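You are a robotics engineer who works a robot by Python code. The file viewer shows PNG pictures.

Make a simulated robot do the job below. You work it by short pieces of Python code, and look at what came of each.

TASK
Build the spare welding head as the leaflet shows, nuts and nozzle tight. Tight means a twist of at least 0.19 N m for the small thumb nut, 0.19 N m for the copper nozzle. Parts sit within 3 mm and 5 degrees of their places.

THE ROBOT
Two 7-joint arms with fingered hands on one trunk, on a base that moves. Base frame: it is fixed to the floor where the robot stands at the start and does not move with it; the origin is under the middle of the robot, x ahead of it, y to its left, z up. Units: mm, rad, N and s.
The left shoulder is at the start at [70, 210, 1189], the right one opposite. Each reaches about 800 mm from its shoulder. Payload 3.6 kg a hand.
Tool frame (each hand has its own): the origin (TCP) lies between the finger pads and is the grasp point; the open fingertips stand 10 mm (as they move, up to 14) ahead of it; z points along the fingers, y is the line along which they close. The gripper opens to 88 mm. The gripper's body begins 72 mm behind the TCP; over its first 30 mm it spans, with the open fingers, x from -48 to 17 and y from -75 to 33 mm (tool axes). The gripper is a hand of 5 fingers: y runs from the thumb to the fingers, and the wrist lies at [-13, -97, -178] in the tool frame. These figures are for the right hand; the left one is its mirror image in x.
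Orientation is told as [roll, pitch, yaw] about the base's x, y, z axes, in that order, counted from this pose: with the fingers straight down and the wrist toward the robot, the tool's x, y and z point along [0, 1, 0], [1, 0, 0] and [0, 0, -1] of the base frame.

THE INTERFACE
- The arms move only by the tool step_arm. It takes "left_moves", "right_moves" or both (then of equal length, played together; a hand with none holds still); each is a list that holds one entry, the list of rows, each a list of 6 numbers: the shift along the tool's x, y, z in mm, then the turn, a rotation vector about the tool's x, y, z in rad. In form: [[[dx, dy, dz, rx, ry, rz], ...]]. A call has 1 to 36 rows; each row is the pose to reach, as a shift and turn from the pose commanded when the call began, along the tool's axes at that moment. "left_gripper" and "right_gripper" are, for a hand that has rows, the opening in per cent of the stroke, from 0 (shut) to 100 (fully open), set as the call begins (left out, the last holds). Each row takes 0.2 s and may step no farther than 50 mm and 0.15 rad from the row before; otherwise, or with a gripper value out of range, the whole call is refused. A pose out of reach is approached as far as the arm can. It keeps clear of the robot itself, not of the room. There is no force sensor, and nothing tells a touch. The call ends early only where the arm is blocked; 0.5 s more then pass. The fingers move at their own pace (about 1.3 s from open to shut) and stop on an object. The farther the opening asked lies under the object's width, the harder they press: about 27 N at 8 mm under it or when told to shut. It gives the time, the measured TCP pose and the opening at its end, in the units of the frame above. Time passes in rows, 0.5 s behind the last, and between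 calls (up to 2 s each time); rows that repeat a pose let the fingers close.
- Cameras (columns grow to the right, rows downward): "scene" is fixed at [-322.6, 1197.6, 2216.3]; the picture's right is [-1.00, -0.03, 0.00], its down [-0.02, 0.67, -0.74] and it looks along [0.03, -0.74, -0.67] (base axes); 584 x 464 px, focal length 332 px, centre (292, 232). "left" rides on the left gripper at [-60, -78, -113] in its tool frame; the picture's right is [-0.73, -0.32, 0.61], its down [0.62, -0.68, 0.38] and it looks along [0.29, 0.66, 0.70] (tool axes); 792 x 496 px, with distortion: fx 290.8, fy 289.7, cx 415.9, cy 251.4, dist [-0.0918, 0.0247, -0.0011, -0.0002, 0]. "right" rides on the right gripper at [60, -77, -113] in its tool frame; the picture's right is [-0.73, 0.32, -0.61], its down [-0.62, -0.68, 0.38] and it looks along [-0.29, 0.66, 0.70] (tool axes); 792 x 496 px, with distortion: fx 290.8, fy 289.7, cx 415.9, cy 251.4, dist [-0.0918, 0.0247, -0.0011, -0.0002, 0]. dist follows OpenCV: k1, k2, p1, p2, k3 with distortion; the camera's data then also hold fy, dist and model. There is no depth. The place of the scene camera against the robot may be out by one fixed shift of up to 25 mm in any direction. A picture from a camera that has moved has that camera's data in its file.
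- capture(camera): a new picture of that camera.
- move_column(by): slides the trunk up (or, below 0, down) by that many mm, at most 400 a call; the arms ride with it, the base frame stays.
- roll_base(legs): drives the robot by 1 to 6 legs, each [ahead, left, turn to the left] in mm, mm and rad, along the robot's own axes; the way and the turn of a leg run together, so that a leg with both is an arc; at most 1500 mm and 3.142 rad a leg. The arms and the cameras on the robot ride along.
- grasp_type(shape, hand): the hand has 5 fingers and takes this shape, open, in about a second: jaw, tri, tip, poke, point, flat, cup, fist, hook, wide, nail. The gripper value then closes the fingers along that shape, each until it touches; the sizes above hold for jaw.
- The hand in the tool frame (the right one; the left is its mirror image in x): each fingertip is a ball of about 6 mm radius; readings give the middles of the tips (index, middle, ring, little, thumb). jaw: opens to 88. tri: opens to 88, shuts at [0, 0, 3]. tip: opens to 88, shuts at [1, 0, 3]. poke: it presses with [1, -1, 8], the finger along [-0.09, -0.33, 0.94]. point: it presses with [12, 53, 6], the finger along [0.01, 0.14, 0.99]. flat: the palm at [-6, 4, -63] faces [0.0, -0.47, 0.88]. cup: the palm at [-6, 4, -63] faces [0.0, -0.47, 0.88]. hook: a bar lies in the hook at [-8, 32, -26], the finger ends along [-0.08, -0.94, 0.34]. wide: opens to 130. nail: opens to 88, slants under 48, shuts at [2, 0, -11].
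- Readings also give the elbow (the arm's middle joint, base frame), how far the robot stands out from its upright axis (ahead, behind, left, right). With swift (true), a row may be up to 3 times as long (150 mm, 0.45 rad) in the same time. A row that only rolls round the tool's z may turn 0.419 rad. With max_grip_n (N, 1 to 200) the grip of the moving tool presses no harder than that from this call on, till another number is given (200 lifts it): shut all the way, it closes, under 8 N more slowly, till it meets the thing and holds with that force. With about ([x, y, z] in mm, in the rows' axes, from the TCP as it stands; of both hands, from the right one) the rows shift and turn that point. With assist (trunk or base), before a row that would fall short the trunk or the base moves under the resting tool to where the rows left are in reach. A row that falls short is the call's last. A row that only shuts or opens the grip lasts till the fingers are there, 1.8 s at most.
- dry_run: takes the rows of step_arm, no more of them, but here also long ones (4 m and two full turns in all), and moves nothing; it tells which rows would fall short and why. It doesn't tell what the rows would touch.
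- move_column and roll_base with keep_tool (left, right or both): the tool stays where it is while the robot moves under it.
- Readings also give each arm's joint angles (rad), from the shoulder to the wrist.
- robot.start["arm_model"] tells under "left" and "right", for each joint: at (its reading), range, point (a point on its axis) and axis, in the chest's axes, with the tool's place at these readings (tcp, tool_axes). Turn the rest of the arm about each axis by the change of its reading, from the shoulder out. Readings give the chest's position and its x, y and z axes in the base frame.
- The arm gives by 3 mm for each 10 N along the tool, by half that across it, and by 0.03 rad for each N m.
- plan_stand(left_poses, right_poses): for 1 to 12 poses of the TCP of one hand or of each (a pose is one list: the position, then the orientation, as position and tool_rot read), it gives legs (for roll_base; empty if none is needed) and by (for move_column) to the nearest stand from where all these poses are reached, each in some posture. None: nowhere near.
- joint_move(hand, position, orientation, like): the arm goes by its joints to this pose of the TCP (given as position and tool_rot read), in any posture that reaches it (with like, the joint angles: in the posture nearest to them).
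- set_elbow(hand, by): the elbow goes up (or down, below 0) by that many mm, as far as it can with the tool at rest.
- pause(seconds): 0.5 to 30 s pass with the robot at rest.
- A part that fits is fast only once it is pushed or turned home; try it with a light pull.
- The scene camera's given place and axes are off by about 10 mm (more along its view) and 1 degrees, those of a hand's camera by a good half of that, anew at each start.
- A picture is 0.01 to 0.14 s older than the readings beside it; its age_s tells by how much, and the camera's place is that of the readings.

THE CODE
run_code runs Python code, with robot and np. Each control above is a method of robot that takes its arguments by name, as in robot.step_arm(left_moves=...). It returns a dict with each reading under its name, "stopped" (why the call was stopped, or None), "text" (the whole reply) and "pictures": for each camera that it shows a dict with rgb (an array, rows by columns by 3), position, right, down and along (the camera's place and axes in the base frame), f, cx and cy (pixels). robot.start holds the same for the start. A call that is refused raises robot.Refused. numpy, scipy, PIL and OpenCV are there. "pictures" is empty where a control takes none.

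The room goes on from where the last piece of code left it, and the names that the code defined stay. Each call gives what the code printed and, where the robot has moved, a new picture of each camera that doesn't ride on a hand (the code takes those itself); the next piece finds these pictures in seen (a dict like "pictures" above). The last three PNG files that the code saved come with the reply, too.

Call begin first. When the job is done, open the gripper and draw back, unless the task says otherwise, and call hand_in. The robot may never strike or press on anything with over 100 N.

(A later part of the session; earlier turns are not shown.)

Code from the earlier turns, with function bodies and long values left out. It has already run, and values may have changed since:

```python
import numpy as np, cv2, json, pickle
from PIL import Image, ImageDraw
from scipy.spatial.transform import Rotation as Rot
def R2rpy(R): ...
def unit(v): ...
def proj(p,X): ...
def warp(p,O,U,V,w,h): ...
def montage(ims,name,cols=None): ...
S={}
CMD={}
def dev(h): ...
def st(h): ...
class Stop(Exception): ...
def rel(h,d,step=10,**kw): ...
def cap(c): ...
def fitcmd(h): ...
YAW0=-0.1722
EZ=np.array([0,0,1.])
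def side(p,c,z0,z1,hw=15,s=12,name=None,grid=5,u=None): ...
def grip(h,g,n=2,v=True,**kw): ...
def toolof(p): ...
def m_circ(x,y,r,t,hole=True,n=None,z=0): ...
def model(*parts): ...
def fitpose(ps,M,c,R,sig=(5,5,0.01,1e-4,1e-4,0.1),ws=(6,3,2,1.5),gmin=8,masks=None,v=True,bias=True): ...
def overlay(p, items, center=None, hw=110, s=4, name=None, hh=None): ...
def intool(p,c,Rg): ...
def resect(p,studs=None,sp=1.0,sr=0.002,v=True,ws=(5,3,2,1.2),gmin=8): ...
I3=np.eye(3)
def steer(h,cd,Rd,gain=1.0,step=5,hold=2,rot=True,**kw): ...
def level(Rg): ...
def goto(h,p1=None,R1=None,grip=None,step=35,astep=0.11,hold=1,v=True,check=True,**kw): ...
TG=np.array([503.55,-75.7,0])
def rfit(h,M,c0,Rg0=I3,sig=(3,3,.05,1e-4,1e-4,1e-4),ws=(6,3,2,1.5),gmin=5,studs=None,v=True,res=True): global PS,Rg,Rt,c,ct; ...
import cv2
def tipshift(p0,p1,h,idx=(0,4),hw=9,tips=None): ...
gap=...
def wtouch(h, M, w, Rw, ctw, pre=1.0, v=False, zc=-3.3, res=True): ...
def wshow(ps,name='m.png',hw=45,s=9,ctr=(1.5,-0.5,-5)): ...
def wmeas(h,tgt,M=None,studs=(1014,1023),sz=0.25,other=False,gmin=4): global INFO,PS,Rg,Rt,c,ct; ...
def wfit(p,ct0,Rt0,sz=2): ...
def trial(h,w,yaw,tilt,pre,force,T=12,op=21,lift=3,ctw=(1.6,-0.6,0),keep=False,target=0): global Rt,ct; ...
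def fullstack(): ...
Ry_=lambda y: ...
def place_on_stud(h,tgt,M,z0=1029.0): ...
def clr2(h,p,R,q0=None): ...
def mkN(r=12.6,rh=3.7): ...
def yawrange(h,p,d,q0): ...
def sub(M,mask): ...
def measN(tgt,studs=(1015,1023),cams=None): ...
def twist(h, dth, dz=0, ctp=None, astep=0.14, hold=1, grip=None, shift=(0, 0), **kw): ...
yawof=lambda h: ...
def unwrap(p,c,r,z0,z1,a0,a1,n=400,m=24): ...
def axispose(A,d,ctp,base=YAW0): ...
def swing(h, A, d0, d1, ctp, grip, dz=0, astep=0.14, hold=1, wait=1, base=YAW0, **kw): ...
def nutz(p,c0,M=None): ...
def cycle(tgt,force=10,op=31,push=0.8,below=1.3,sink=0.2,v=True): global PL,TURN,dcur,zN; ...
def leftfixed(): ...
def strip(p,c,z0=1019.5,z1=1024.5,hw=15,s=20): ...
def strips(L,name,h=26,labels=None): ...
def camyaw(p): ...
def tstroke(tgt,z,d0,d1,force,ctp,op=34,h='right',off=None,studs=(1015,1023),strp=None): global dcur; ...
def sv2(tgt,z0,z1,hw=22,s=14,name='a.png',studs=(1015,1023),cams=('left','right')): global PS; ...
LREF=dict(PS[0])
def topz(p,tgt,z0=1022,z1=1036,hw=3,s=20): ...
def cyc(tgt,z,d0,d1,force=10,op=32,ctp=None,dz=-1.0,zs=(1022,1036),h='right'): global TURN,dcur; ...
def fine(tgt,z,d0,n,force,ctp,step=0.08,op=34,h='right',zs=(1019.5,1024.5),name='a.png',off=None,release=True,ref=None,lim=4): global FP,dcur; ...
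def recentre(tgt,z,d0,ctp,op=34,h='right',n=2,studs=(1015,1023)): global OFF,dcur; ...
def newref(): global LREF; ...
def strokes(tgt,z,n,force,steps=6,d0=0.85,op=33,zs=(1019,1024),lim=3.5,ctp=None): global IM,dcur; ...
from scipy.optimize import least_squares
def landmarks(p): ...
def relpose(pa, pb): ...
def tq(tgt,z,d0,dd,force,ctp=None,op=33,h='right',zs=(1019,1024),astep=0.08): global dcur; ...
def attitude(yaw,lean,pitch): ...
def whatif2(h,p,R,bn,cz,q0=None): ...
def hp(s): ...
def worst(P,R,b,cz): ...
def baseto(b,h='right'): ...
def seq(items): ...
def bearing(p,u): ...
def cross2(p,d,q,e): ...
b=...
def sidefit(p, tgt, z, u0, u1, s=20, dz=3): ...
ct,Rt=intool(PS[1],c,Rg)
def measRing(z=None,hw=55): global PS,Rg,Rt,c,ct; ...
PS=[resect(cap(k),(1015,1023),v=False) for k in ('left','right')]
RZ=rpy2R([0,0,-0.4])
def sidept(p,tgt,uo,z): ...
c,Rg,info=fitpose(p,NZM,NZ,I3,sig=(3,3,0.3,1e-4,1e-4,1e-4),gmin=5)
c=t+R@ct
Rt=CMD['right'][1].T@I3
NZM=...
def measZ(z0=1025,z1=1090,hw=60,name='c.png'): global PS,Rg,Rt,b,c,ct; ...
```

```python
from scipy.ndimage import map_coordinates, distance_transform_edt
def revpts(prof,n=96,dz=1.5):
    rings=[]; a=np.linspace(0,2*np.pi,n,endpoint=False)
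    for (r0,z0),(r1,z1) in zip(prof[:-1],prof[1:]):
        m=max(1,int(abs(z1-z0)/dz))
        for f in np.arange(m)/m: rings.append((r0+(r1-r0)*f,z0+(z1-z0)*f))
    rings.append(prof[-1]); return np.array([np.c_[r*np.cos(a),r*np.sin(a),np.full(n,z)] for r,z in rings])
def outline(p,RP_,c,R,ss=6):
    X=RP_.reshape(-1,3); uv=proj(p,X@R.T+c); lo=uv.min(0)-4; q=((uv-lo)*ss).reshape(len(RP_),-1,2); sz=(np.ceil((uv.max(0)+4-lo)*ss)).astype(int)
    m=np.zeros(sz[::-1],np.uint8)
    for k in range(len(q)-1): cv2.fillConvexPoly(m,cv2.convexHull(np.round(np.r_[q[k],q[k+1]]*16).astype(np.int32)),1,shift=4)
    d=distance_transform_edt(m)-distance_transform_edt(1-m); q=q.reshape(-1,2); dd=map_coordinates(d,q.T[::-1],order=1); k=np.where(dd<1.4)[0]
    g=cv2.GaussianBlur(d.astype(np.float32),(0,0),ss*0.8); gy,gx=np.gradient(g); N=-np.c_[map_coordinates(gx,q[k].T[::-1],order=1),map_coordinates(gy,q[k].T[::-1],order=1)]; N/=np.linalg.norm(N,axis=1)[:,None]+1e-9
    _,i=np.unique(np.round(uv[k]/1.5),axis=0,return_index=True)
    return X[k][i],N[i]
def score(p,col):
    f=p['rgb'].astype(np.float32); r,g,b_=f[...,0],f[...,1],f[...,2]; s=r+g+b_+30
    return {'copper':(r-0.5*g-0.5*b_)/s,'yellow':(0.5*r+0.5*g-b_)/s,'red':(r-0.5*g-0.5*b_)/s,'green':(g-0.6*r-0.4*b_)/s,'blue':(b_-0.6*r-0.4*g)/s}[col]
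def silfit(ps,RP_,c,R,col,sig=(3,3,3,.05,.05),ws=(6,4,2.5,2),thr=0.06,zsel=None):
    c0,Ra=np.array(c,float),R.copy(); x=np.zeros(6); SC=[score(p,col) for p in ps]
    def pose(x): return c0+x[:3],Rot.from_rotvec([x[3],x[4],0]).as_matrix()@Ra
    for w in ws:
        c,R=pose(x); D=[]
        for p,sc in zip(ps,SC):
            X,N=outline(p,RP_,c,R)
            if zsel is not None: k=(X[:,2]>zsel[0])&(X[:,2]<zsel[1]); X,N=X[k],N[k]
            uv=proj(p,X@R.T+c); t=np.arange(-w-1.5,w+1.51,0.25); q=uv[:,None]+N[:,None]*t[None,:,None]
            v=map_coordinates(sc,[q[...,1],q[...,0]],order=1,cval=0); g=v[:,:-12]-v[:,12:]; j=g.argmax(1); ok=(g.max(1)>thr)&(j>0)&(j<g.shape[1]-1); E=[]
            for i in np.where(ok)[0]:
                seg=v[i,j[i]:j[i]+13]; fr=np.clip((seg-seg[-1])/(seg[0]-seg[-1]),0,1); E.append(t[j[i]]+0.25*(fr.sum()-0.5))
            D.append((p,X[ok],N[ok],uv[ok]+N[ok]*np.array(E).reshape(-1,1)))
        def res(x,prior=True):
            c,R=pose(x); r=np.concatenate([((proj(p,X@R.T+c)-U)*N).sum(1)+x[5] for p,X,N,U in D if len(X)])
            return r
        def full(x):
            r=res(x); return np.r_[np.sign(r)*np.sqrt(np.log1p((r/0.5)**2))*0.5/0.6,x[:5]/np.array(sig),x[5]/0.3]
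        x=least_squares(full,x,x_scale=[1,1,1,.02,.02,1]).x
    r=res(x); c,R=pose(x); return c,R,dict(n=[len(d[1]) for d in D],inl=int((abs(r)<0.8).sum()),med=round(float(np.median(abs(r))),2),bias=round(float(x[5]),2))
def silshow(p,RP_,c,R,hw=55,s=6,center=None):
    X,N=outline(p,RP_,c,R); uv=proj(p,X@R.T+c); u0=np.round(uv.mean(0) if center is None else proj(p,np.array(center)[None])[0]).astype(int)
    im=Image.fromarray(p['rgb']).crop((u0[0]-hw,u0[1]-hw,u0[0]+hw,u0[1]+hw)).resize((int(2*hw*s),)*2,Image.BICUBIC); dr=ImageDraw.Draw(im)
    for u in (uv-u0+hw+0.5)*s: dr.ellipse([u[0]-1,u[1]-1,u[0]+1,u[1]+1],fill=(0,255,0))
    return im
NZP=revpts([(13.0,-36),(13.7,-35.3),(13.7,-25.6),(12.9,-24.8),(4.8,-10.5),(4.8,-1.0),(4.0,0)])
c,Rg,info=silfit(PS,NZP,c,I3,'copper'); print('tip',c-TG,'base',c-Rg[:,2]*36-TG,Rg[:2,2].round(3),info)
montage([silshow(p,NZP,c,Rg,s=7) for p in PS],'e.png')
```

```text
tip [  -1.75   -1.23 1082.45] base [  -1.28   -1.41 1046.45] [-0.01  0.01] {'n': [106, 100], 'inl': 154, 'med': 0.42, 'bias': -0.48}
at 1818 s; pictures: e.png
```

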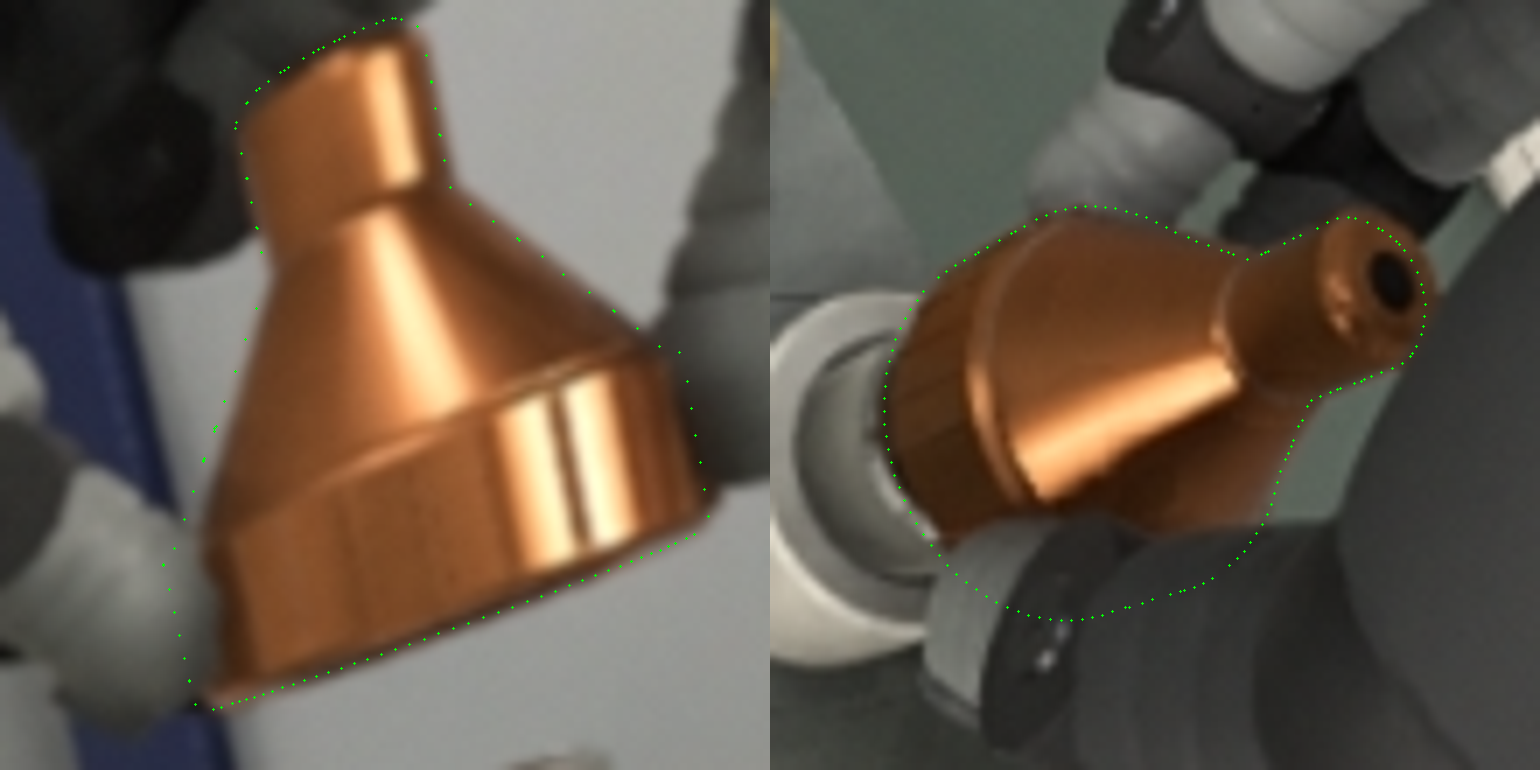

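```python
ct,Rt=intool(PS[1],c,Rg)
def measZ(z0=1020,z1=1080,name='c.png'):
    global c,Rg,ct,Rt,PS
    PS=[resect(cap(k),(1015,1023),v=False) for k in ('left','right')]
    t,R=toolof(PS[1]); c,Rg,info=silfit(PS,NZP,t+R@ct,R@Rt,'copper'); ct,Rt=intool(PS[1],c,Rg)
    print('tip',c-TG,'base',c-Rg[:,2]*36-TG,'up',Rg[:2,2].round(3),'ct',ct,info,'o',S['right_opening'],'dev',dev('right')[0].round(1),'tool-cmd',t-CMD['right'][0])
    montage([side(PS[0],TG,z0,z1,hw=26,s=12),silshow(PS[1],NZP,c,Rg,hw=60)],name)
rel('right',[1.5,1.4,-8],step=3,hold=2); measZ()
```

```text
t=1819 r p=[504.9, -74.7, 1048.4] r=[0.001, -0.002, 0.278] dev=[-0.2, -0.4, -0.6] [2, -2, 0] open=16.9 q=[1.17, 1.45, -1.72, 2.02, 0.83, -0.54, 0.68] cab=216
tip [  -0.23   -0.29 1074.03] base [   0.49   -0.7  1038.04] up [-0.02  0.01] ct [ -0.54  -0.96 -24.94] {'n': [95, 104], 'inl': 146, 'med': 0.34, 'bias': -0.57} o 16.9 dev [-0.2 -0.4 -0.6] tool-cmd [-0.84 -0.83  0.1 ]
at 1819 s; pictures: scene, c.png
```

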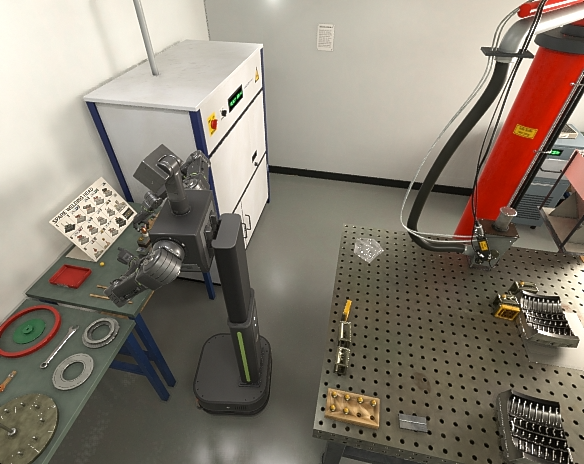

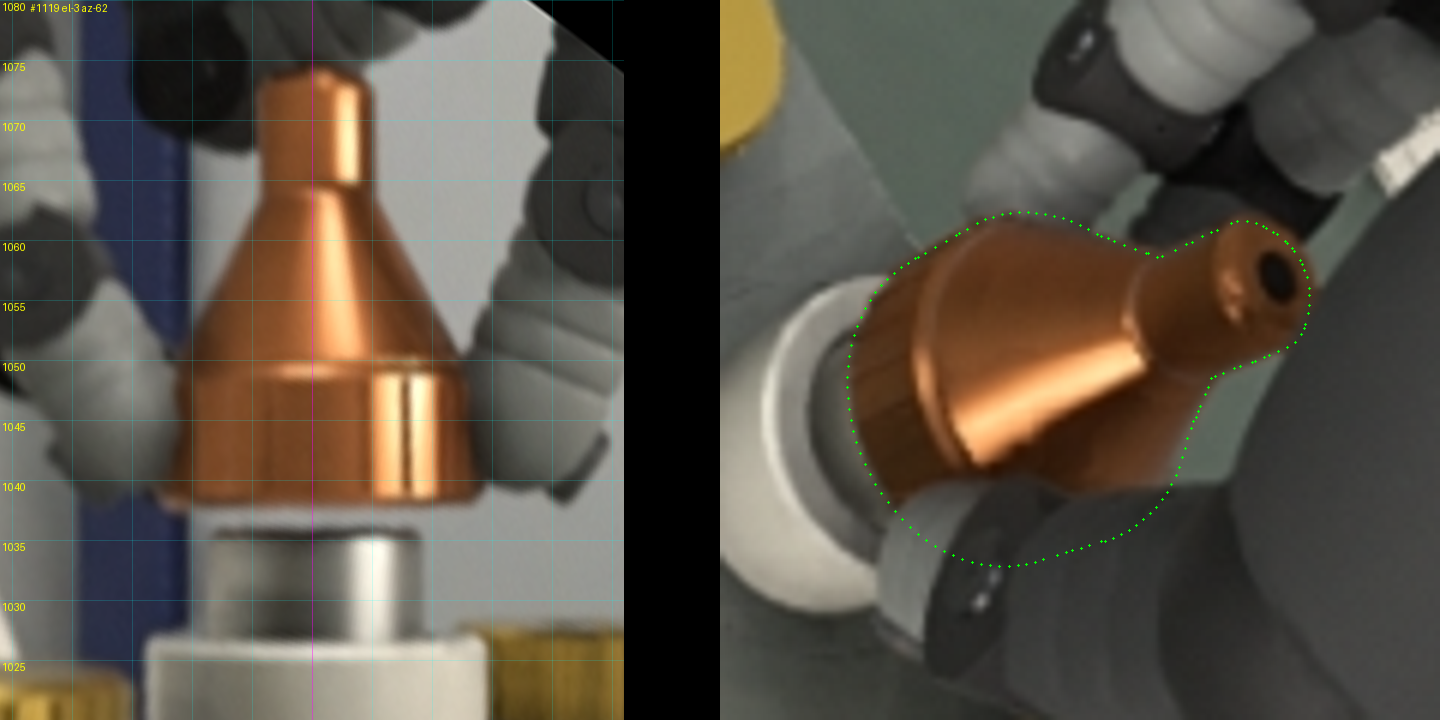

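```python
rel('right',[0.15,0.4,-1],step=2,hold=1,v=False)
rel('right',[0,0,-4.5],step=1.5,hold=2); measZ()
```

```text
t=1821 r p=[505.1, -73.2, 1043.6] r=[0.002, -0.002, 0.278] dev=[-0.1, 0.7, 0.1] [2, -1, 0] open=15.4 q=[1.16, 1.44, -1.72, 2.01, 0.81, -0.53, 0.7] cab=217
tip [   1.45   -1.11 1069.54] base [  -0.63    0.47 1033.64] up [ 0.06 -0.04] ct [ -2.67   0.28 -25.34] {'n': [88, 101], 'inl': 162, 'med': 0.39, 'bias': -0.6} o 15.4 dev [-0.1  0.7  0.1] tool-cmd [-1.07 -0.31  0.71]
at 1821 s; pictures: scene, c.png
```

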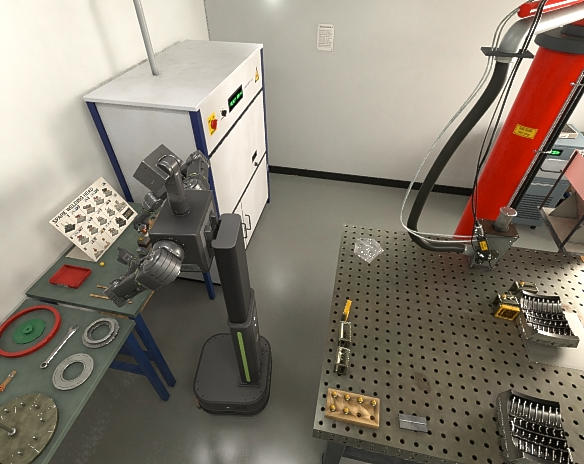

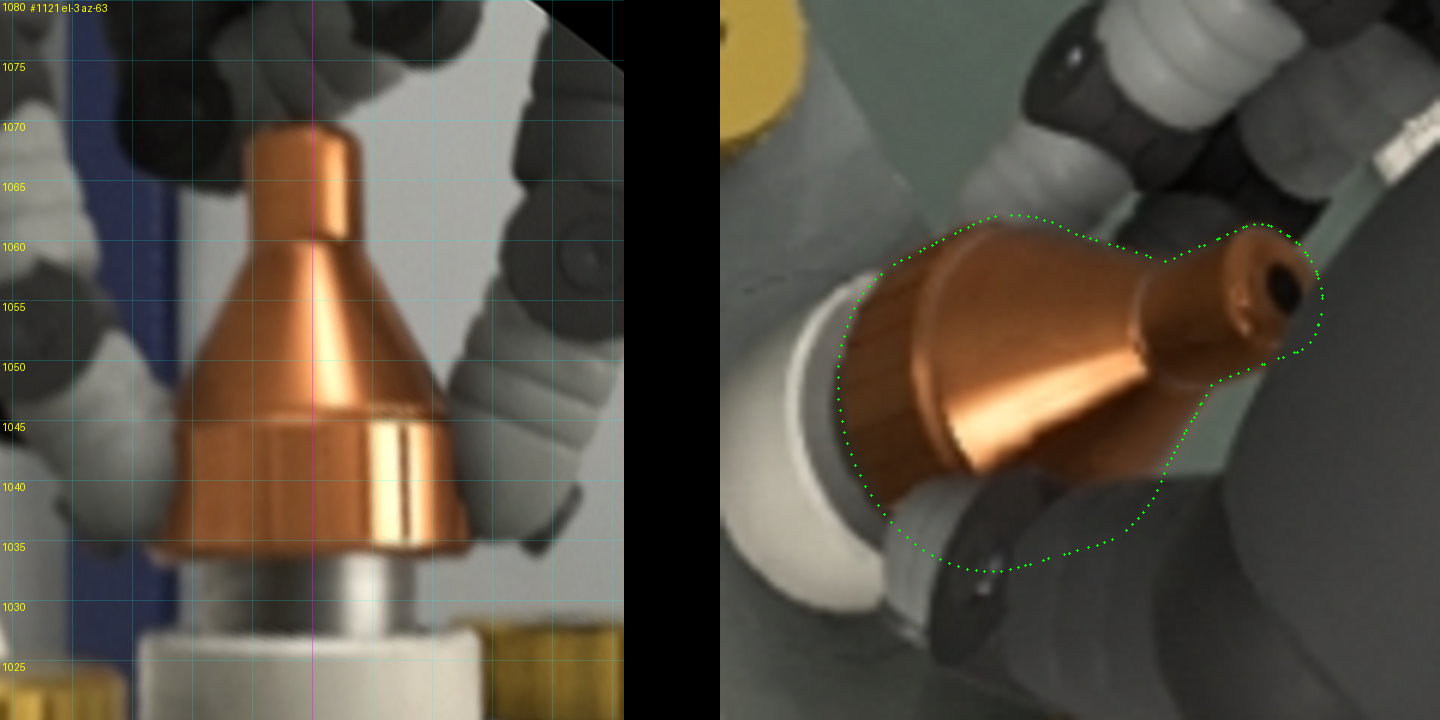

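```python
steer('right',np.r_[TG[:2]+[-0.2,0.1],c[2]-1.2],level(Rg),gain=0.85); measZ()
```

```text
tip [   0.42    0.33 1067.4 ] base [   0.5     0.07 1031.4 ] up [-0.    0.01] ct [ -2.42   0.37 -24.27] {'n': [90, 105], 'inl': 137, 'med': 0.47, 'bias': -0.35} o 15.2 dev [0.2 0.4 0.3] tool-cmd [-0.9  -0.06  0.62]
at 1822 s; pictures: scene, c.png
```

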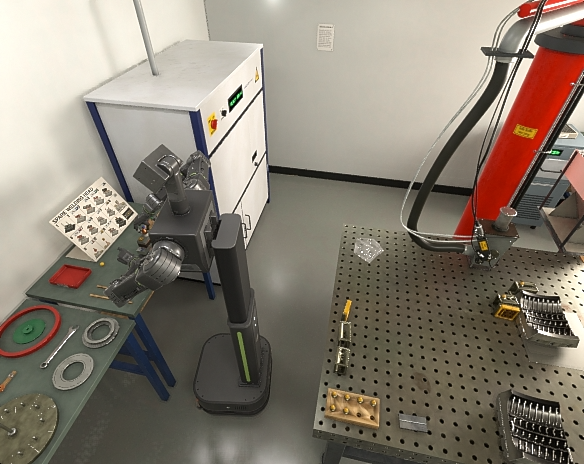

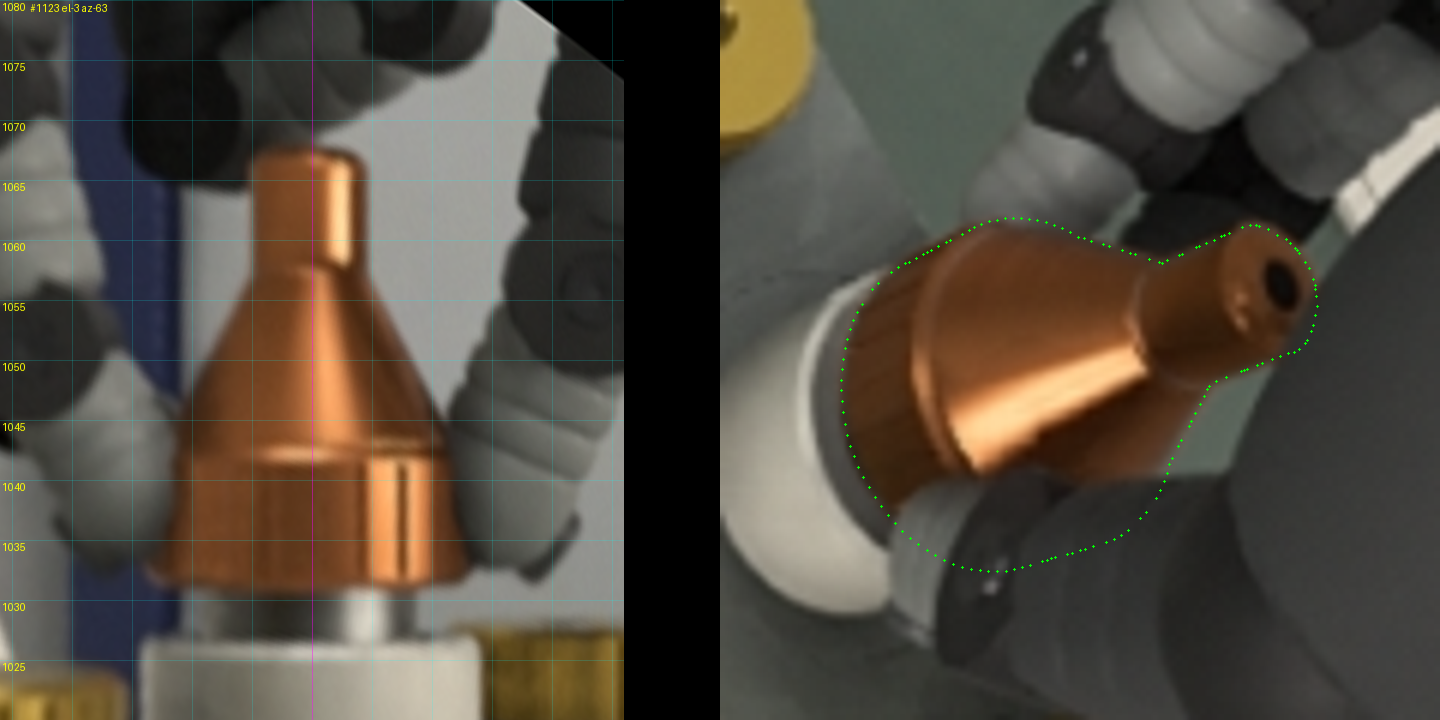

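```python
twist('right',-1.1,dz=-1.2,ctp=ct); print(st('right'))
grip('right',35/0.88,1)
TURN=1.1; LOG=[]; OPN=[]; OFF=np.array([-0.9,-0.3,0.5]); CT2=np.array([-0.9,0.5,0]); AX=TG[:2]+[0.3,0.1]
dcur=R2rpy(CMD['right'][1])[2]-YAW0
P,R=axispose(np.r_[AX,1040.5]-OFF,dcur,CT2,YAW0); goto('right',P,R,step=3,astep=0.04,hold=0)
recentre(AX,1040.5,0.85,CT2,op=35); newref()
c,Rg,info=silfit([LREF],NZP,np.r_[AX,1067],I3,'copper',sig=(.3,.3,2,.01,.01)); print(c-TG,info)
side(LREF,TG,1015,1075,hw=30,s=12,name='c.png')
```

```text
t=1824 r p=[506.1, -74.7, 1042.6] r=[-0.053, -0.039, -0.824] dev=[-0.1, 0.0, 1.4] [-4, 1, -3] open=14.5 q=[1.49, 1.12, -2.1, 2.09, 0.57, -1.41, 2.09] cab=267
open 35.7 [[7.1, 23.1, 2.9], [-7.7, 23.9, 2.9], [-21.3, -6.1, -47.3], [-31.6, -7.3, -52.1], [-0.2, -24.5, 1.7]] dev [ 1.3 -1.   0.1]
t=1827 r p=[505.5, -75.3, 1040.0] r=[0.002, 0.001, -0.822] dev=[0.4, -1.0, 0.0] [2, -1, -1] open=35.7 q=[1.48, 1.16, -2.09, 2.09, 0.57, -1.34, 2.09] cab=257
centre err [ 1.04 -1.01 -0.29]
centre err [ 0.68 -0.94 -0.38]
[   0.13    0.   1066.92] {'n': [102], 'inl': 77, 'med': 0.43, 'bias': -0.32}
at 1830 s; pictures: scene, c.png
```

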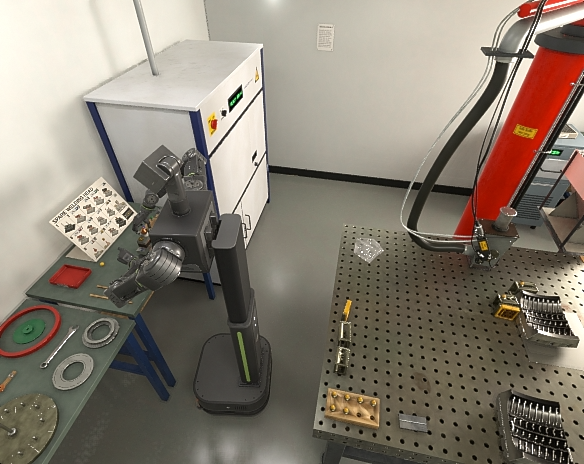

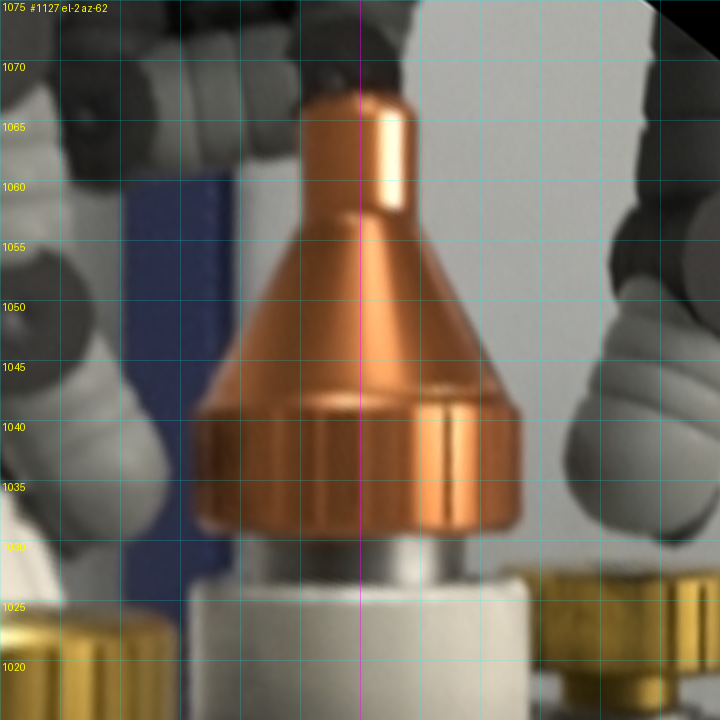

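```python
def gapz(p,tgt=TG,s=20):
    c_=np.array([tgt[0],tgt[1],0.]); d=c_-p['position']; d[2]=0; d=unit(d); u=np.array([d[1],-d[0],0]); z1=1036
    im=warp(p,c_-u*5+EZ*z1,u/s,-EZ/s,int(6*s),int(15*s)).astype(float).mean(1); y=(im[:,0]-im[:,2])/(im.sum(1)+30)
    hi=np.median(y[:30]); lo=np.median(y[-40:]); k=np.argmax(y<(hi+lo)/2); zb=z1-k/s
    L=im.sum(1); j=np.argmax(L[k:])+k; lo2=L[max(k-10,0):j].min(); m=j-np.argmax(L[:j][::-1]<(L[j]+lo2)/2)
    return zb,z1-m/s
def cycZ(d0=0.9,d1=-0.6,force=10,op=35,zr=None):
    global dcur,TURN,gap
    A=np.r_[AX,1027.2+gap+8.6]-OFF
    swing('right',A,dcur,d0,CT2,op/0.88,hold=1); dcur=d0
    p=leftfixed(); OPN.append(p); zb,zr=gapz(p); gap=zb-zr-0.4; LOG.append((TURN,gap))
    swing('right',A,d0,d1,CT2,0,dz=-0.8,hold=1,max_grip_n=force); dcur=d1; TURN+=d0-d1
    print(f"t={S['t']} before: turn={LOG[-1][0]:.1f} bottom={zb:.2f} ring={zr:.2f}; after: o={S['right_opening']} dev",np.round(dev('right')[0],1),[S['right_fingertips'][i][:2] for i in (0,1,4)])
print(gapz(LREF)); gap=3.7
for k in range(6):
    cycZ()
    if S['right_opening']<13: break
montage([side(p,TG,1018,1048,hw=20,s=9) for p in OPN[-6:]],'b.png',cols=3)
```

```text
(np.float64(1029.95), np.float64(1026.2))
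t=1835.4 before: turn=1.1 bottom=1030.05 ring=1026.25; after: o=21.3 dev [-1.5 -2.   0.5] [[7.9, 16.0], [-7.4, 15.0], [0.5, -17.0]]
t=1842.9 before: turn=2.6 bottom=1029.75 ring=1026.35; after: o=21.7 dev [-0.4 -0.8 -1.2] [[8.0, 15.2], [-7.9, 15.7], [0.0, -16.9]]
t=1850.2 before: turn=4.1 bottom=1029.30 ring=1026.20; after: o=20.2 dev [ 1.3 -1.3 -0.2] [[7.7, 14.6], [-7.0, 16.6], [0.1, -16.7]]
t=1857.9 before: turn=5.6 bottom=1028.90 ring=1026.15; after: o=18.9 dev [ 0.1 -1.  -0.2] [[7.6, 14.8], [-8.0, 15.7], [-0.2, -16.6]]
t=1865.1 before: turn=7.1 bottom=1028.65 ring=1026.30; after: o=19.4 dev [ 0.4  0.2 -0.7] [[7.6, 14.0], [-7.7, 15.8], [-0.5, -16.8]]
t=1872.9 before: turn=8.6 bottom=1028.15 ring=1026.15; after: o=19.8 dev [ 1.4 -0.9  1.1] [[8.6, 13.6], [-7.3, 14.4], [-0.6, -18.2]]
at 1873 s; pictures: scene, b.png
```

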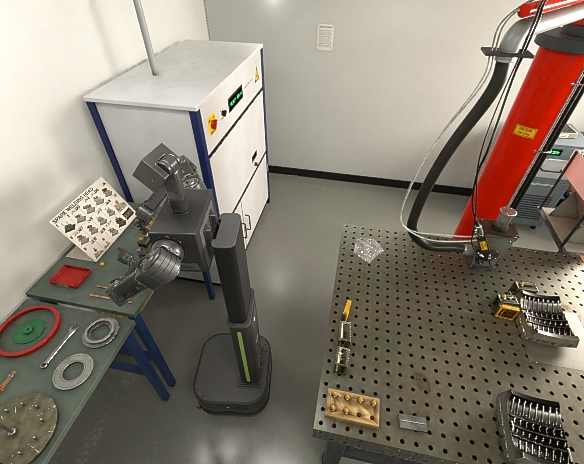

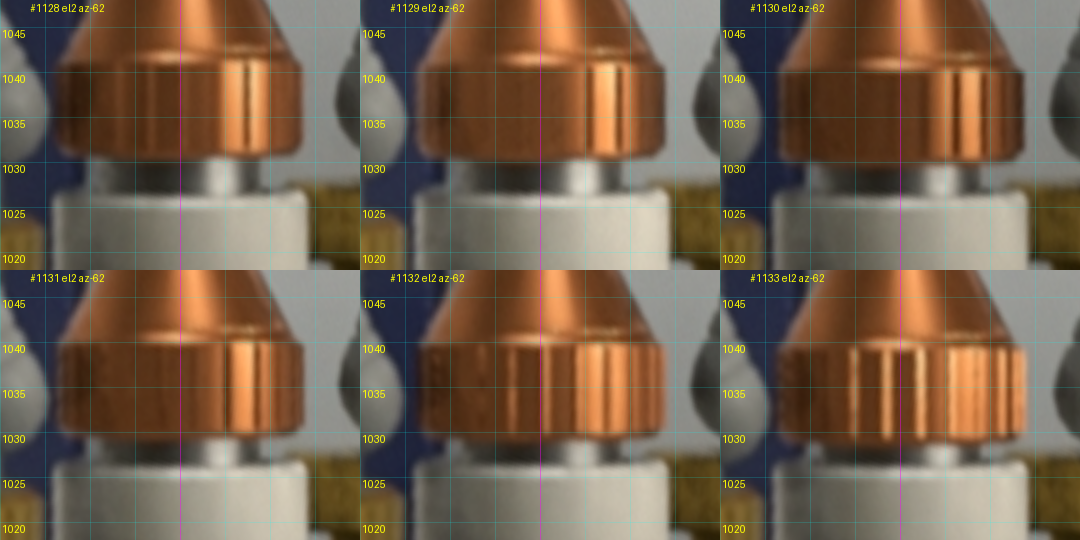

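```python
for k in range(5):
    cycZ()
    if S['right_opening']<15 or gap<0.35: break
montage([side(p,TG,1018,1048,hw=20,s=9) for p in OPN[-6:]],'b.png',cols=3)
```

```text
t=1880.1 before: turn=10.1 bottom=1027.95 ring=1026.30; after: o=17.2 dev [ 1.4 -1.  -0.1] [[7.7, 14.1], [-8.4, 15.4], [-0.2, -16.1]]
t=1887.8 before: turn=11.6 bottom=1027.60 ring=1026.25; after: o=18.8 dev [ 1.5 -0.9 -0.8] [[6.6, 14.3], [-8.0, 15.1], [-0.6, -16.8]]
t=1895.0 before: turn=13.1 bottom=1027.15 ring=1026.25; after: o=18.3 dev [ 0.8 -0.8  0.1] [[7.9, 12.7], [-7.0, 12.6], [0.6, -12.3]]
t=1902.1 before: turn=14.6 bottom=1026.95 ring=1026.25; after: o=14.5 dev [ 0.5 -0.6  1.3] [[8.0, 11.3], [-8.9, 11.7], [-1.1, -13.8]]
at 1902 s; pictures: scene, b.png
```

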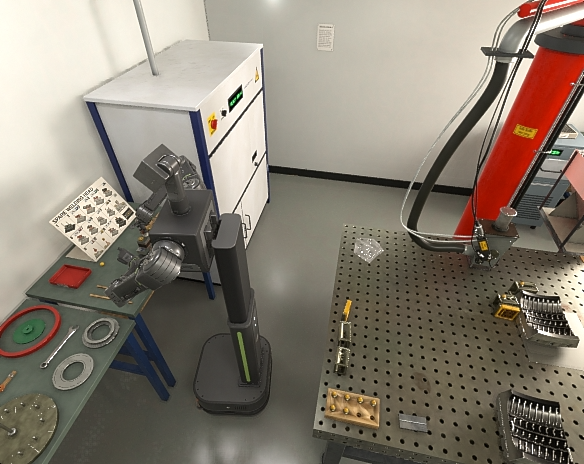

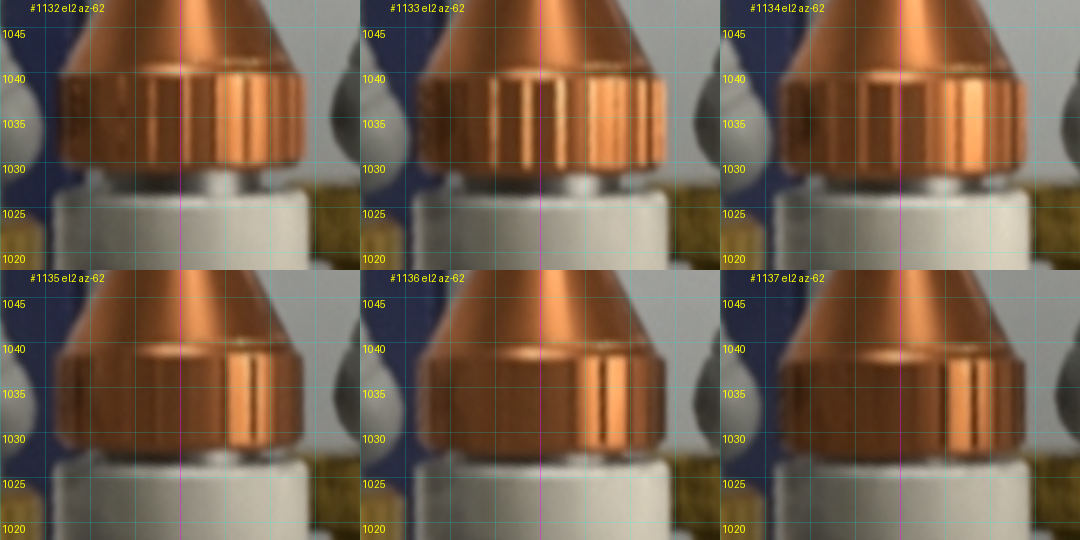

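```python
CT2=np.array([-0.6,0.6,0])
recentre(AX,1036.4,0.85,CT2,op=35); newref()
ST=[]
for dd in (0.45,0.45,0.45,0.45): ST+=tq(AX,1036.4,0.85,dd,19,op=35,zs=(1030,1035))
strips(ST,'a.png',labels=['open','load','open']*5); side(leftfixed(),TG,1015,1050,hw=22,s=16,name='b.png')
```

```text
centre err [-0.74  0.15  0.65]
centre err [-0.57  0.55  0.07]
t=1914 r p=[511.1, -79.3, 1042.7] r=[-0.008, -0.012, 0.221] dev=[0.0, 0.0, 0.0] [0, 0, 0] open=0.8 q=[1.43, 1.43, -2.02, 2.01, 0.69, -0.52, 0.87] cab=221 STOP=stopped in row 6 (right hand): the arm was blocked; the commanded pose is now the measured one
NOTE ['stopped in row 6 (right hand): the arm was blocked; the commanded pose is now the measured one']
right cmd-meas [-6.45 -2.91 -2.62] [-2.66 16.31  2.04] rms 0.46451343989454413
stopped in row 6 (right hand): the arm was blocked; the commanded pose is now the measured one
F=19 dd=0.45 o=0.8 thumb=[2.4, 14.7] shift [ 0.57  8.35 -1.85] rot [ 5.39 -3.01  3.13] +-0.11 n=50 s=0.05 read 2 => 0.10 Nm
F=19 dd=0.45 o=10.3 thumb=[1.1, -14.0] shift [-0.55 -0.46 -0.52] rot [ 0.55  0.17 -4.33] +-0.04 n=50 s=0.03 read -2 => -0.14 Nm
F=19 dd=0.45 o=13.9 thumb=[1.8, -13.4] shift [-1.54 -0.28 -0.52] rot [-0.69 -0.72 -4.16] +-0.04 n=51 s=0.03 read -3 => -0.14 Nm
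F=19 dd=0.45 o=18.1 thumb=[0.4, -14.0] shift [-0.65 -0.69 -0.89] rot [-0.7  -3.01  1.79] +-0.04 n=49 s=0.03 read 3 => 0.06 Nm
at 1936 s; pictures: scene, a.png, b.png
```

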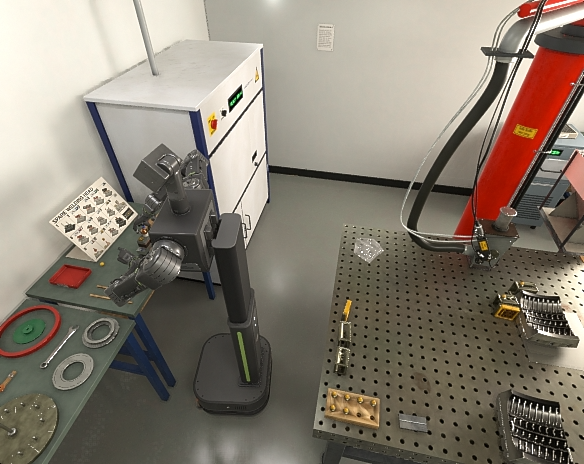

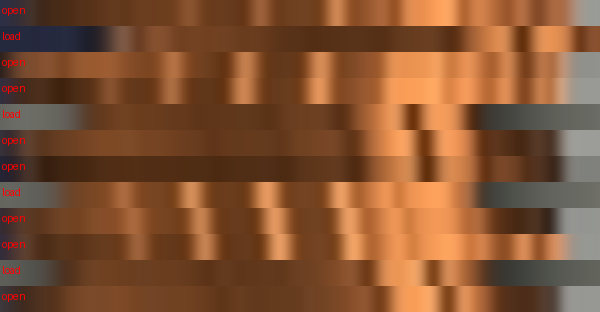

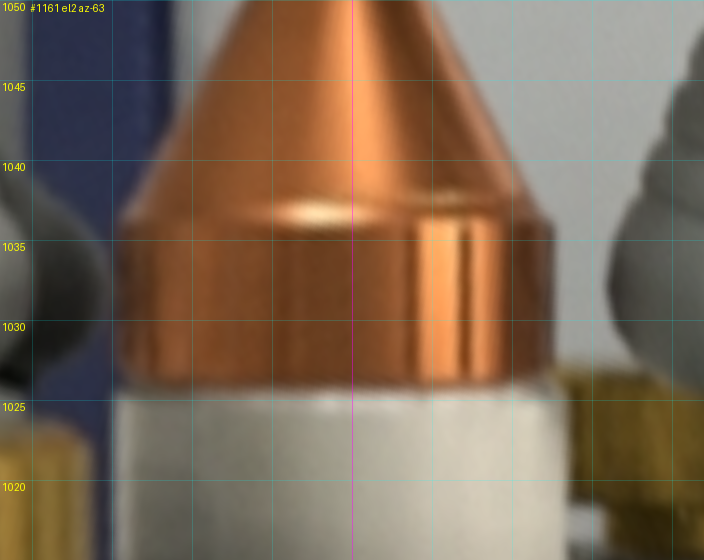

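```python
print(st('right')); CMD['right']=fitcmd('right'); dcur=R2rpy(CMD['right'][1])[2]-YAW0; OFF=np.array([-0.6,-0.6,0.3])
recentre(AX,1035.4,0.85,CT2,op=35,n=3); newref(); print(OFF, st('right'))
def tq2(tgt,z,d0,n,force,ctp=None,op=35,h='right',zs=(1030,1035),step=0.08,omin=11.5,lim=3.0):
    # guarded stroke in small steps; the twist is measured at its end
    global dcur
    ctp=CT2 if ctp is None else ctp; A=np.r_[tgt[:2],z]-OFF
    swing(h,A,dcur,d0,ctp,op/0.88,hold=1); dcur=d0; L=[leftfixed()]; TX=['open']; dv0=dev(h)[0]
    grip(h,0,2,v=False,max_grip_n=force); err=None
    for k in range(n+1):
        if k:
            try: swing(h,A,dcur,dcur-step,ctp,None,wait=0,hold=0)
            except Stop as e: err=e
            dcur-=step
        f=S[h+'_fingertips']; s_=CMD[h][1].T@(dev(h)[0]-dv0); L.append(leftfixed())
        TX.append(f"{dcur:.2f} o={S[h+'_opening']:.1f} sh=({s_[0]:.1f},{s_[1]:.1f},{s_[2]:.1f}) yaw={dev(h)[1][2]*1e3:.0f} i=({f[0][0]:.1f},{f[0][1]:.1f}) m=({f[1][0]:.1f},{f[1][1]:.1f}) t=({f[4][0]:.1f},{f[4][1]:.1f})")
        if err or S[h+'_opening']<omin or np.linalg.norm(s_)>lim or f[4][0]>3 or f[4][1]>-11.5: break
    pa=cap(h); grip(h,op/0.88,1,v=False); pb=resect(cap(h),(1015,1023),v=False); L.append(leftfixed())
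    dt,rv,sd,n_,s=relpose(pa,pb); TX.append(f"open: F={force} shift {np.round(dt,1)} rot {np.round(rv,1)} => {rv[2]/30:.2f} Nm"); print(S['t'],TX[-1],err or '')
    a=strips([strip(p,tgt,*zs) for p in L],None,h=22); im=Image.new('RGB',(a.width+500,a.height)); im.paste(a,(0,0)); dr=ImageDraw.Draw(im)
    for k,t_ in enumerate(TX): dr.text((a.width+4,k*22+5),t_,fill=(255,255,255) if 0<k<len(TX)-1 else (255,255,0))
    if err: im.save('err.png'); raise err
    return im
IM=[tq2(AX,1035.4,0.85,7,15) for k in range(3)]; montage(IM,'a.png',cols=1)
```

```text
t=1936 r p=[505.2, -75.0, 1036.6] r=[-0.003, -0.007, 0.223] dev=[1.5, -1.1, 0.7] [-1, -7, -5] open=34.1 q=[1.34, 1.41, -1.95, 2.01, 0.66, -0.52, 0.9] cab=221
right cmd-meas [-1.11  1.75 -0.52] [0.2  3.16 2.66] rms 0.4910843081172001
centre err [-0.53 -0.5  -0.28]
centre err [-1.07 -0.73 -0.25]
centre err [-1.09 -0.39 -0.31]
[-2.76 -1.89 -0.37] t=1939 r p=[501.7, -75.3, 1034.8] r=[0.003, -0.002, 0.674] dev=[-2.4, -0.8, -0.5] [4, 0, -4] open=34.3 q=[1.51, 1.39, -2.11, 1.85, 1.62, -0.36, -0.36] cab=221
1944.5 open: F=15 shift [-3.  -0.9  0.2] rot [ 1.1 -1.7 -0.4] => -0.01 Nm 
1950.7 open: F=15 shift [-1.4 -1.1 -0. ] rot [ 1.5 -0.4  0.4] => 0.01 Nm 
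t=1958 r p=[509.7, -78.6, 1042.2] r=[-0.01, -0.014, 0.271] dev=[0.0, 0.0, 0.0] [0, 0, 0] open=7.7 q=[1.4, 1.42, -1.99, 1.99, 0.75, -0.49, 0.78] cab=219 STOP=stopped in row 1 (right hand): the arm was blocked; the commanded pose is now the measured one
NOTE ['stopped in row 1 (right hand): the arm was blocked; the commanded pose is now the measured one']
right cmd-meas [-0.24  0.47 -0.58] [3.18 3.4  3.1 ] rms 0.4213691013839139
1959.1 open: F=15 shift [-1.   0.5 -0.3] rot [-1.8 -1.5 -1.7] => -0.06 Nm stopped in row 1 (right hand): the arm was blocked; the commanded pose is now the measured one
Traceback (most recent call last):
  File "code301", line 21, in tq2
    if err: im.save('err.png'); raise err
                                ^^^^^^^^^
  File "code301", line 11, in tq2
    try: swing(h,A,dcur,dcur-step,ctp,None,wait=0,hold=0)
         ~~~~~^^^^^^^^^^^^^^^^^^^^^^^^^^^^^^^^^^^^^^^^^^^
  File "code206", line 14, in swing
    r=do(h,rows,grip,False,**kw)
  File "code81", line 19, in do
    print('NOTE',odd); CMD[h]=fitcmd(h); raise Stop(odd[0])
                                         ^^^^^^^^^^^^^^^^^^
Stop: stopped in row 1 (right hand): the arm was blocked; the commanded pose is now the measured one
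at 1959 s; pictures: scene, err.png
```

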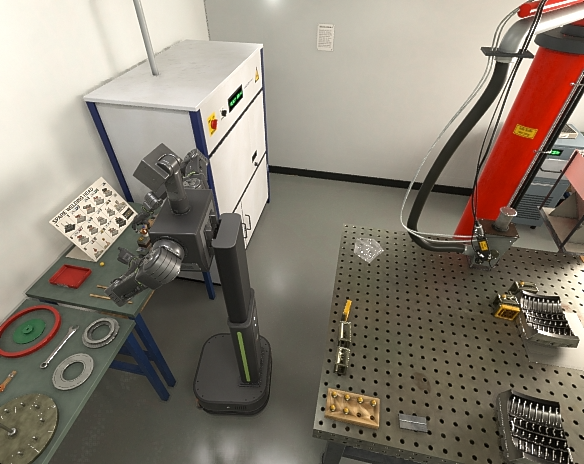

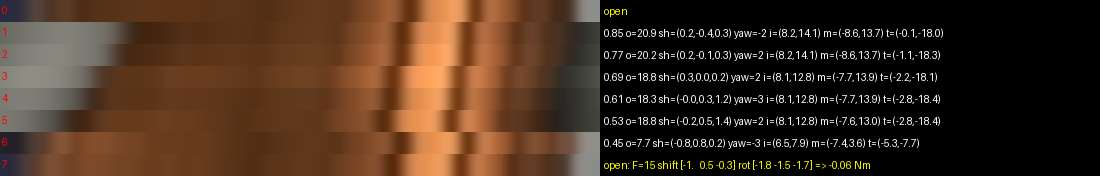

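```python
print(st('right')); CMD['right']=fitcmd('right'); OFF=np.array([-0.6,-0.6,0.3])
grip('right',38/0.88,1,v=False)
P,R=axispose(np.r_[AX,1041]-OFF,0.45,CT2,YAW0); goto('right',P,R,step=3,hold=1); dcur=0.45
def cerr(tgt,z,ds,op=38):
    global dcur
    E_=[]
    for d in ds:
        swing('right',np.r_[tgt[:2],z]-OFF,dcur,d,CT2,op/0.88,hold=1); dcur=d
        p=resect(cap('right'),(1015,1023),v=False); t,R=toolof(p); e=t+R@CT2-np.r_[tgt[:2],z]; E_.append(e); print(d,'err',e,'tool',R.T@e,'dev',dev('right')[0].round(1))
    return np.array(E_)
E_=cerr(AX,1035.6,(0.85,0.4,0.85,0.4)); newref()
montage([side(LREF,TG,1010,1070,hw=30,s=11),side(resect(cap('right'),(1015,1023),v=False),TG,1010,1070,hw=30,s=11)],'b.png')
```

```text
t=1959 r p=[509.0, -78.6, 1041.6] r=[-0.004, -0.01, 0.271] dev=[-0.5, -0.5, -0.0] [2, 2, -3] open=36.3 q=[1.39, 1.42, -1.99, 1.99, 0.75, -0.48, 0.78] cab=219
right cmd-meas [0.73 0.57 0.39] [-3.83 -1.96  3.03] rms 0.40384405082230657
t=1961 r p=[503.6, -73.2, 1041.1] r=[-0.003, -0.003, 0.275] dev=[-0.1, 1.4, 0.4] [-2, -4, -3] open=37.8 q=[1.39, 1.42, -1.99, 2.0, 0.74, -0.5, 0.79] cab=218
0.85 err [-0.24 -0.65  0.25] tool [-0.36 -0.59 -0.25] dev [ 0.1 -0.3 -0.3]
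0.4 err [-1.49 -0.32 -0.22] tool [ 0.02 -1.53  0.21] dev [-1.  -1.5 -0.9]
0.85 err [-1.26 -0.66  0.68] tool [ 0.28 -1.39 -0.69] dev [-0.7 -1.1  1. ]
0.4 err [-1.12  0.35  0.51] tool [ 0.6  -1.   -0.51] dev [-0.8 -0.9  0.8]
at 1967 s; pictures: scene, b.png
```

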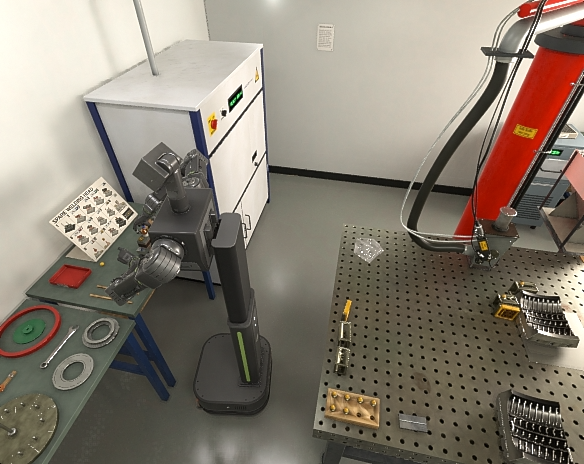

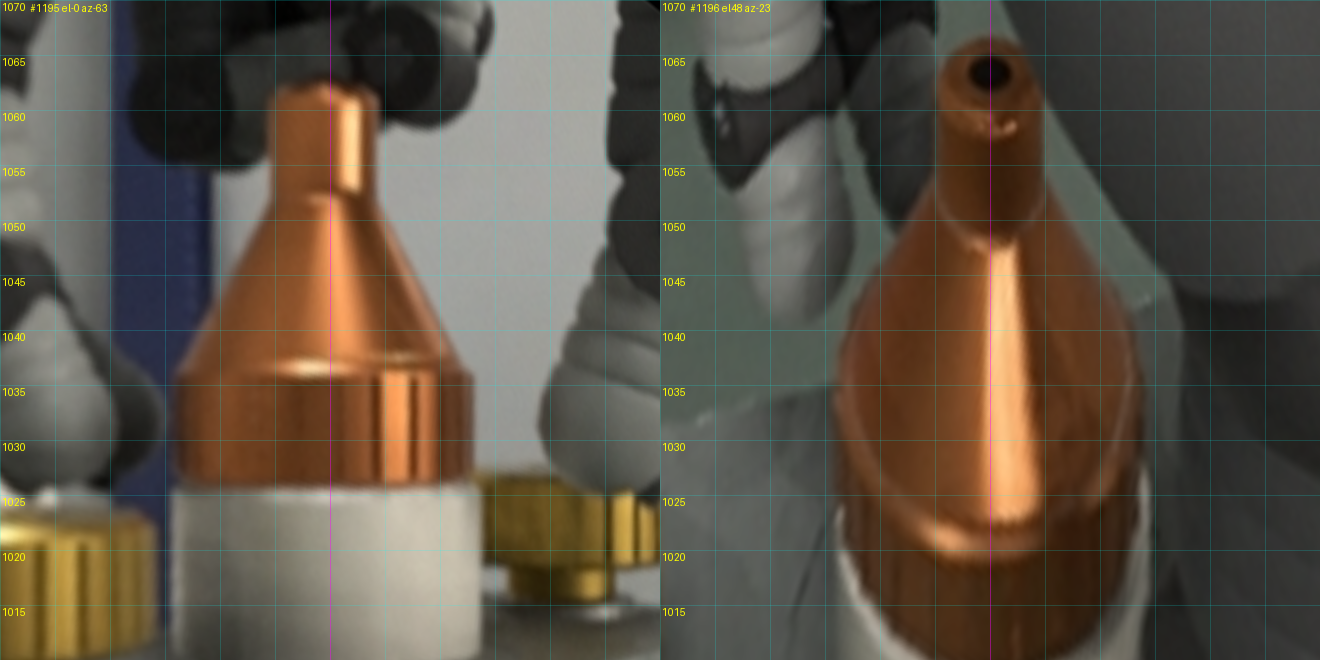

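```python
OFF=OFF+np.array([-0.9,-0.3,0.3])
def tq3(tgt,z,d0,n,force,ask,ctp=None,op=35,h='right',zs=(1029,1034),step=0.08,omin=11.5,lim=3.0):
    global dcur
    ctp=CT2 if ctp is None else ctp; A=np.r_[tgt[:2],z]-OFF
    swing(h,A,dcur,d0,ctp,op/0.88,hold=1); dcur=d0; L=[leftfixed()]; TX=['open']; dv0=dev(h)[0]
    grip(h,ask/0.88,2,v=False,max_grip_n=force); err=None
    for k in range(n+1):
        if k:
            try: swing(h,A,dcur,dcur-step,ctp,None,wait=0,hold=0)
            except Stop as e: err=e
            dcur-=step
        f=S[h+'_fingertips']; s_=CMD[h][1].T@(dev(h)[0]-dv0); L.append(leftfixed())
        TX.append(f"{dcur:.2f} o={S[h+'_opening']:.1f} sh=({s_[0]:.1f},{s_[1]:.1f},{s_[2]:.1f}) yaw={dev(h)[1][2]*1e3:.0f} i=({f[0][0]:.1f},{f[0][1]:.1f}) m=({f[1][0]:.1f},{f[1][1]:.1f}) t=({f[4][0]:.1f},{f[4][1]:.1f})")
        if err or S[h+'_opening']<omin or np.linalg.norm(s_)>lim or f[4][0]>3 or f[4][1]>-11.5: break
    pa=cap(h); grip(h,op/0.88,1,v=False); pb=resect(cap(h),(1015,1023),v=False); L.append(leftfixed())
    dt,rv,sd,n_,s=relpose(pa,pb); TX.append(f"open: F={force} ask={ask} shift {np.round(dt,1)} rot {np.round(rv,1)} => {rv[2]/30:.2f} Nm"); print(S['t'],TX[-1],err or '')
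    a=strips([strip(p,tgt,*zs) for p in L],None,h=22); im=Image.new('RGB',(a.width+500,a.height)); im.paste(a,(0,0)); dr=ImageDraw.Draw(im)
    for k,t_ in enumerate(TX): dr.text((a.width+4,k*22+5),t_,fill=(255,255,255) if 0<k<len(TX)-1 else (255,255,0))
    IM.append(im); montage(IM,'a.png',cols=1)
    if err: raise err
IM=[]; tq3(AX,1035.6,0.85,4,22,16)
```

```text
1974.4 open: F=22 ask=16 shift [-2.6  0.1 -1.2] rot [-1.3 -3.  -3. ] => -0.10 Nm
at 1974 s; pictures: scene, a.png
```

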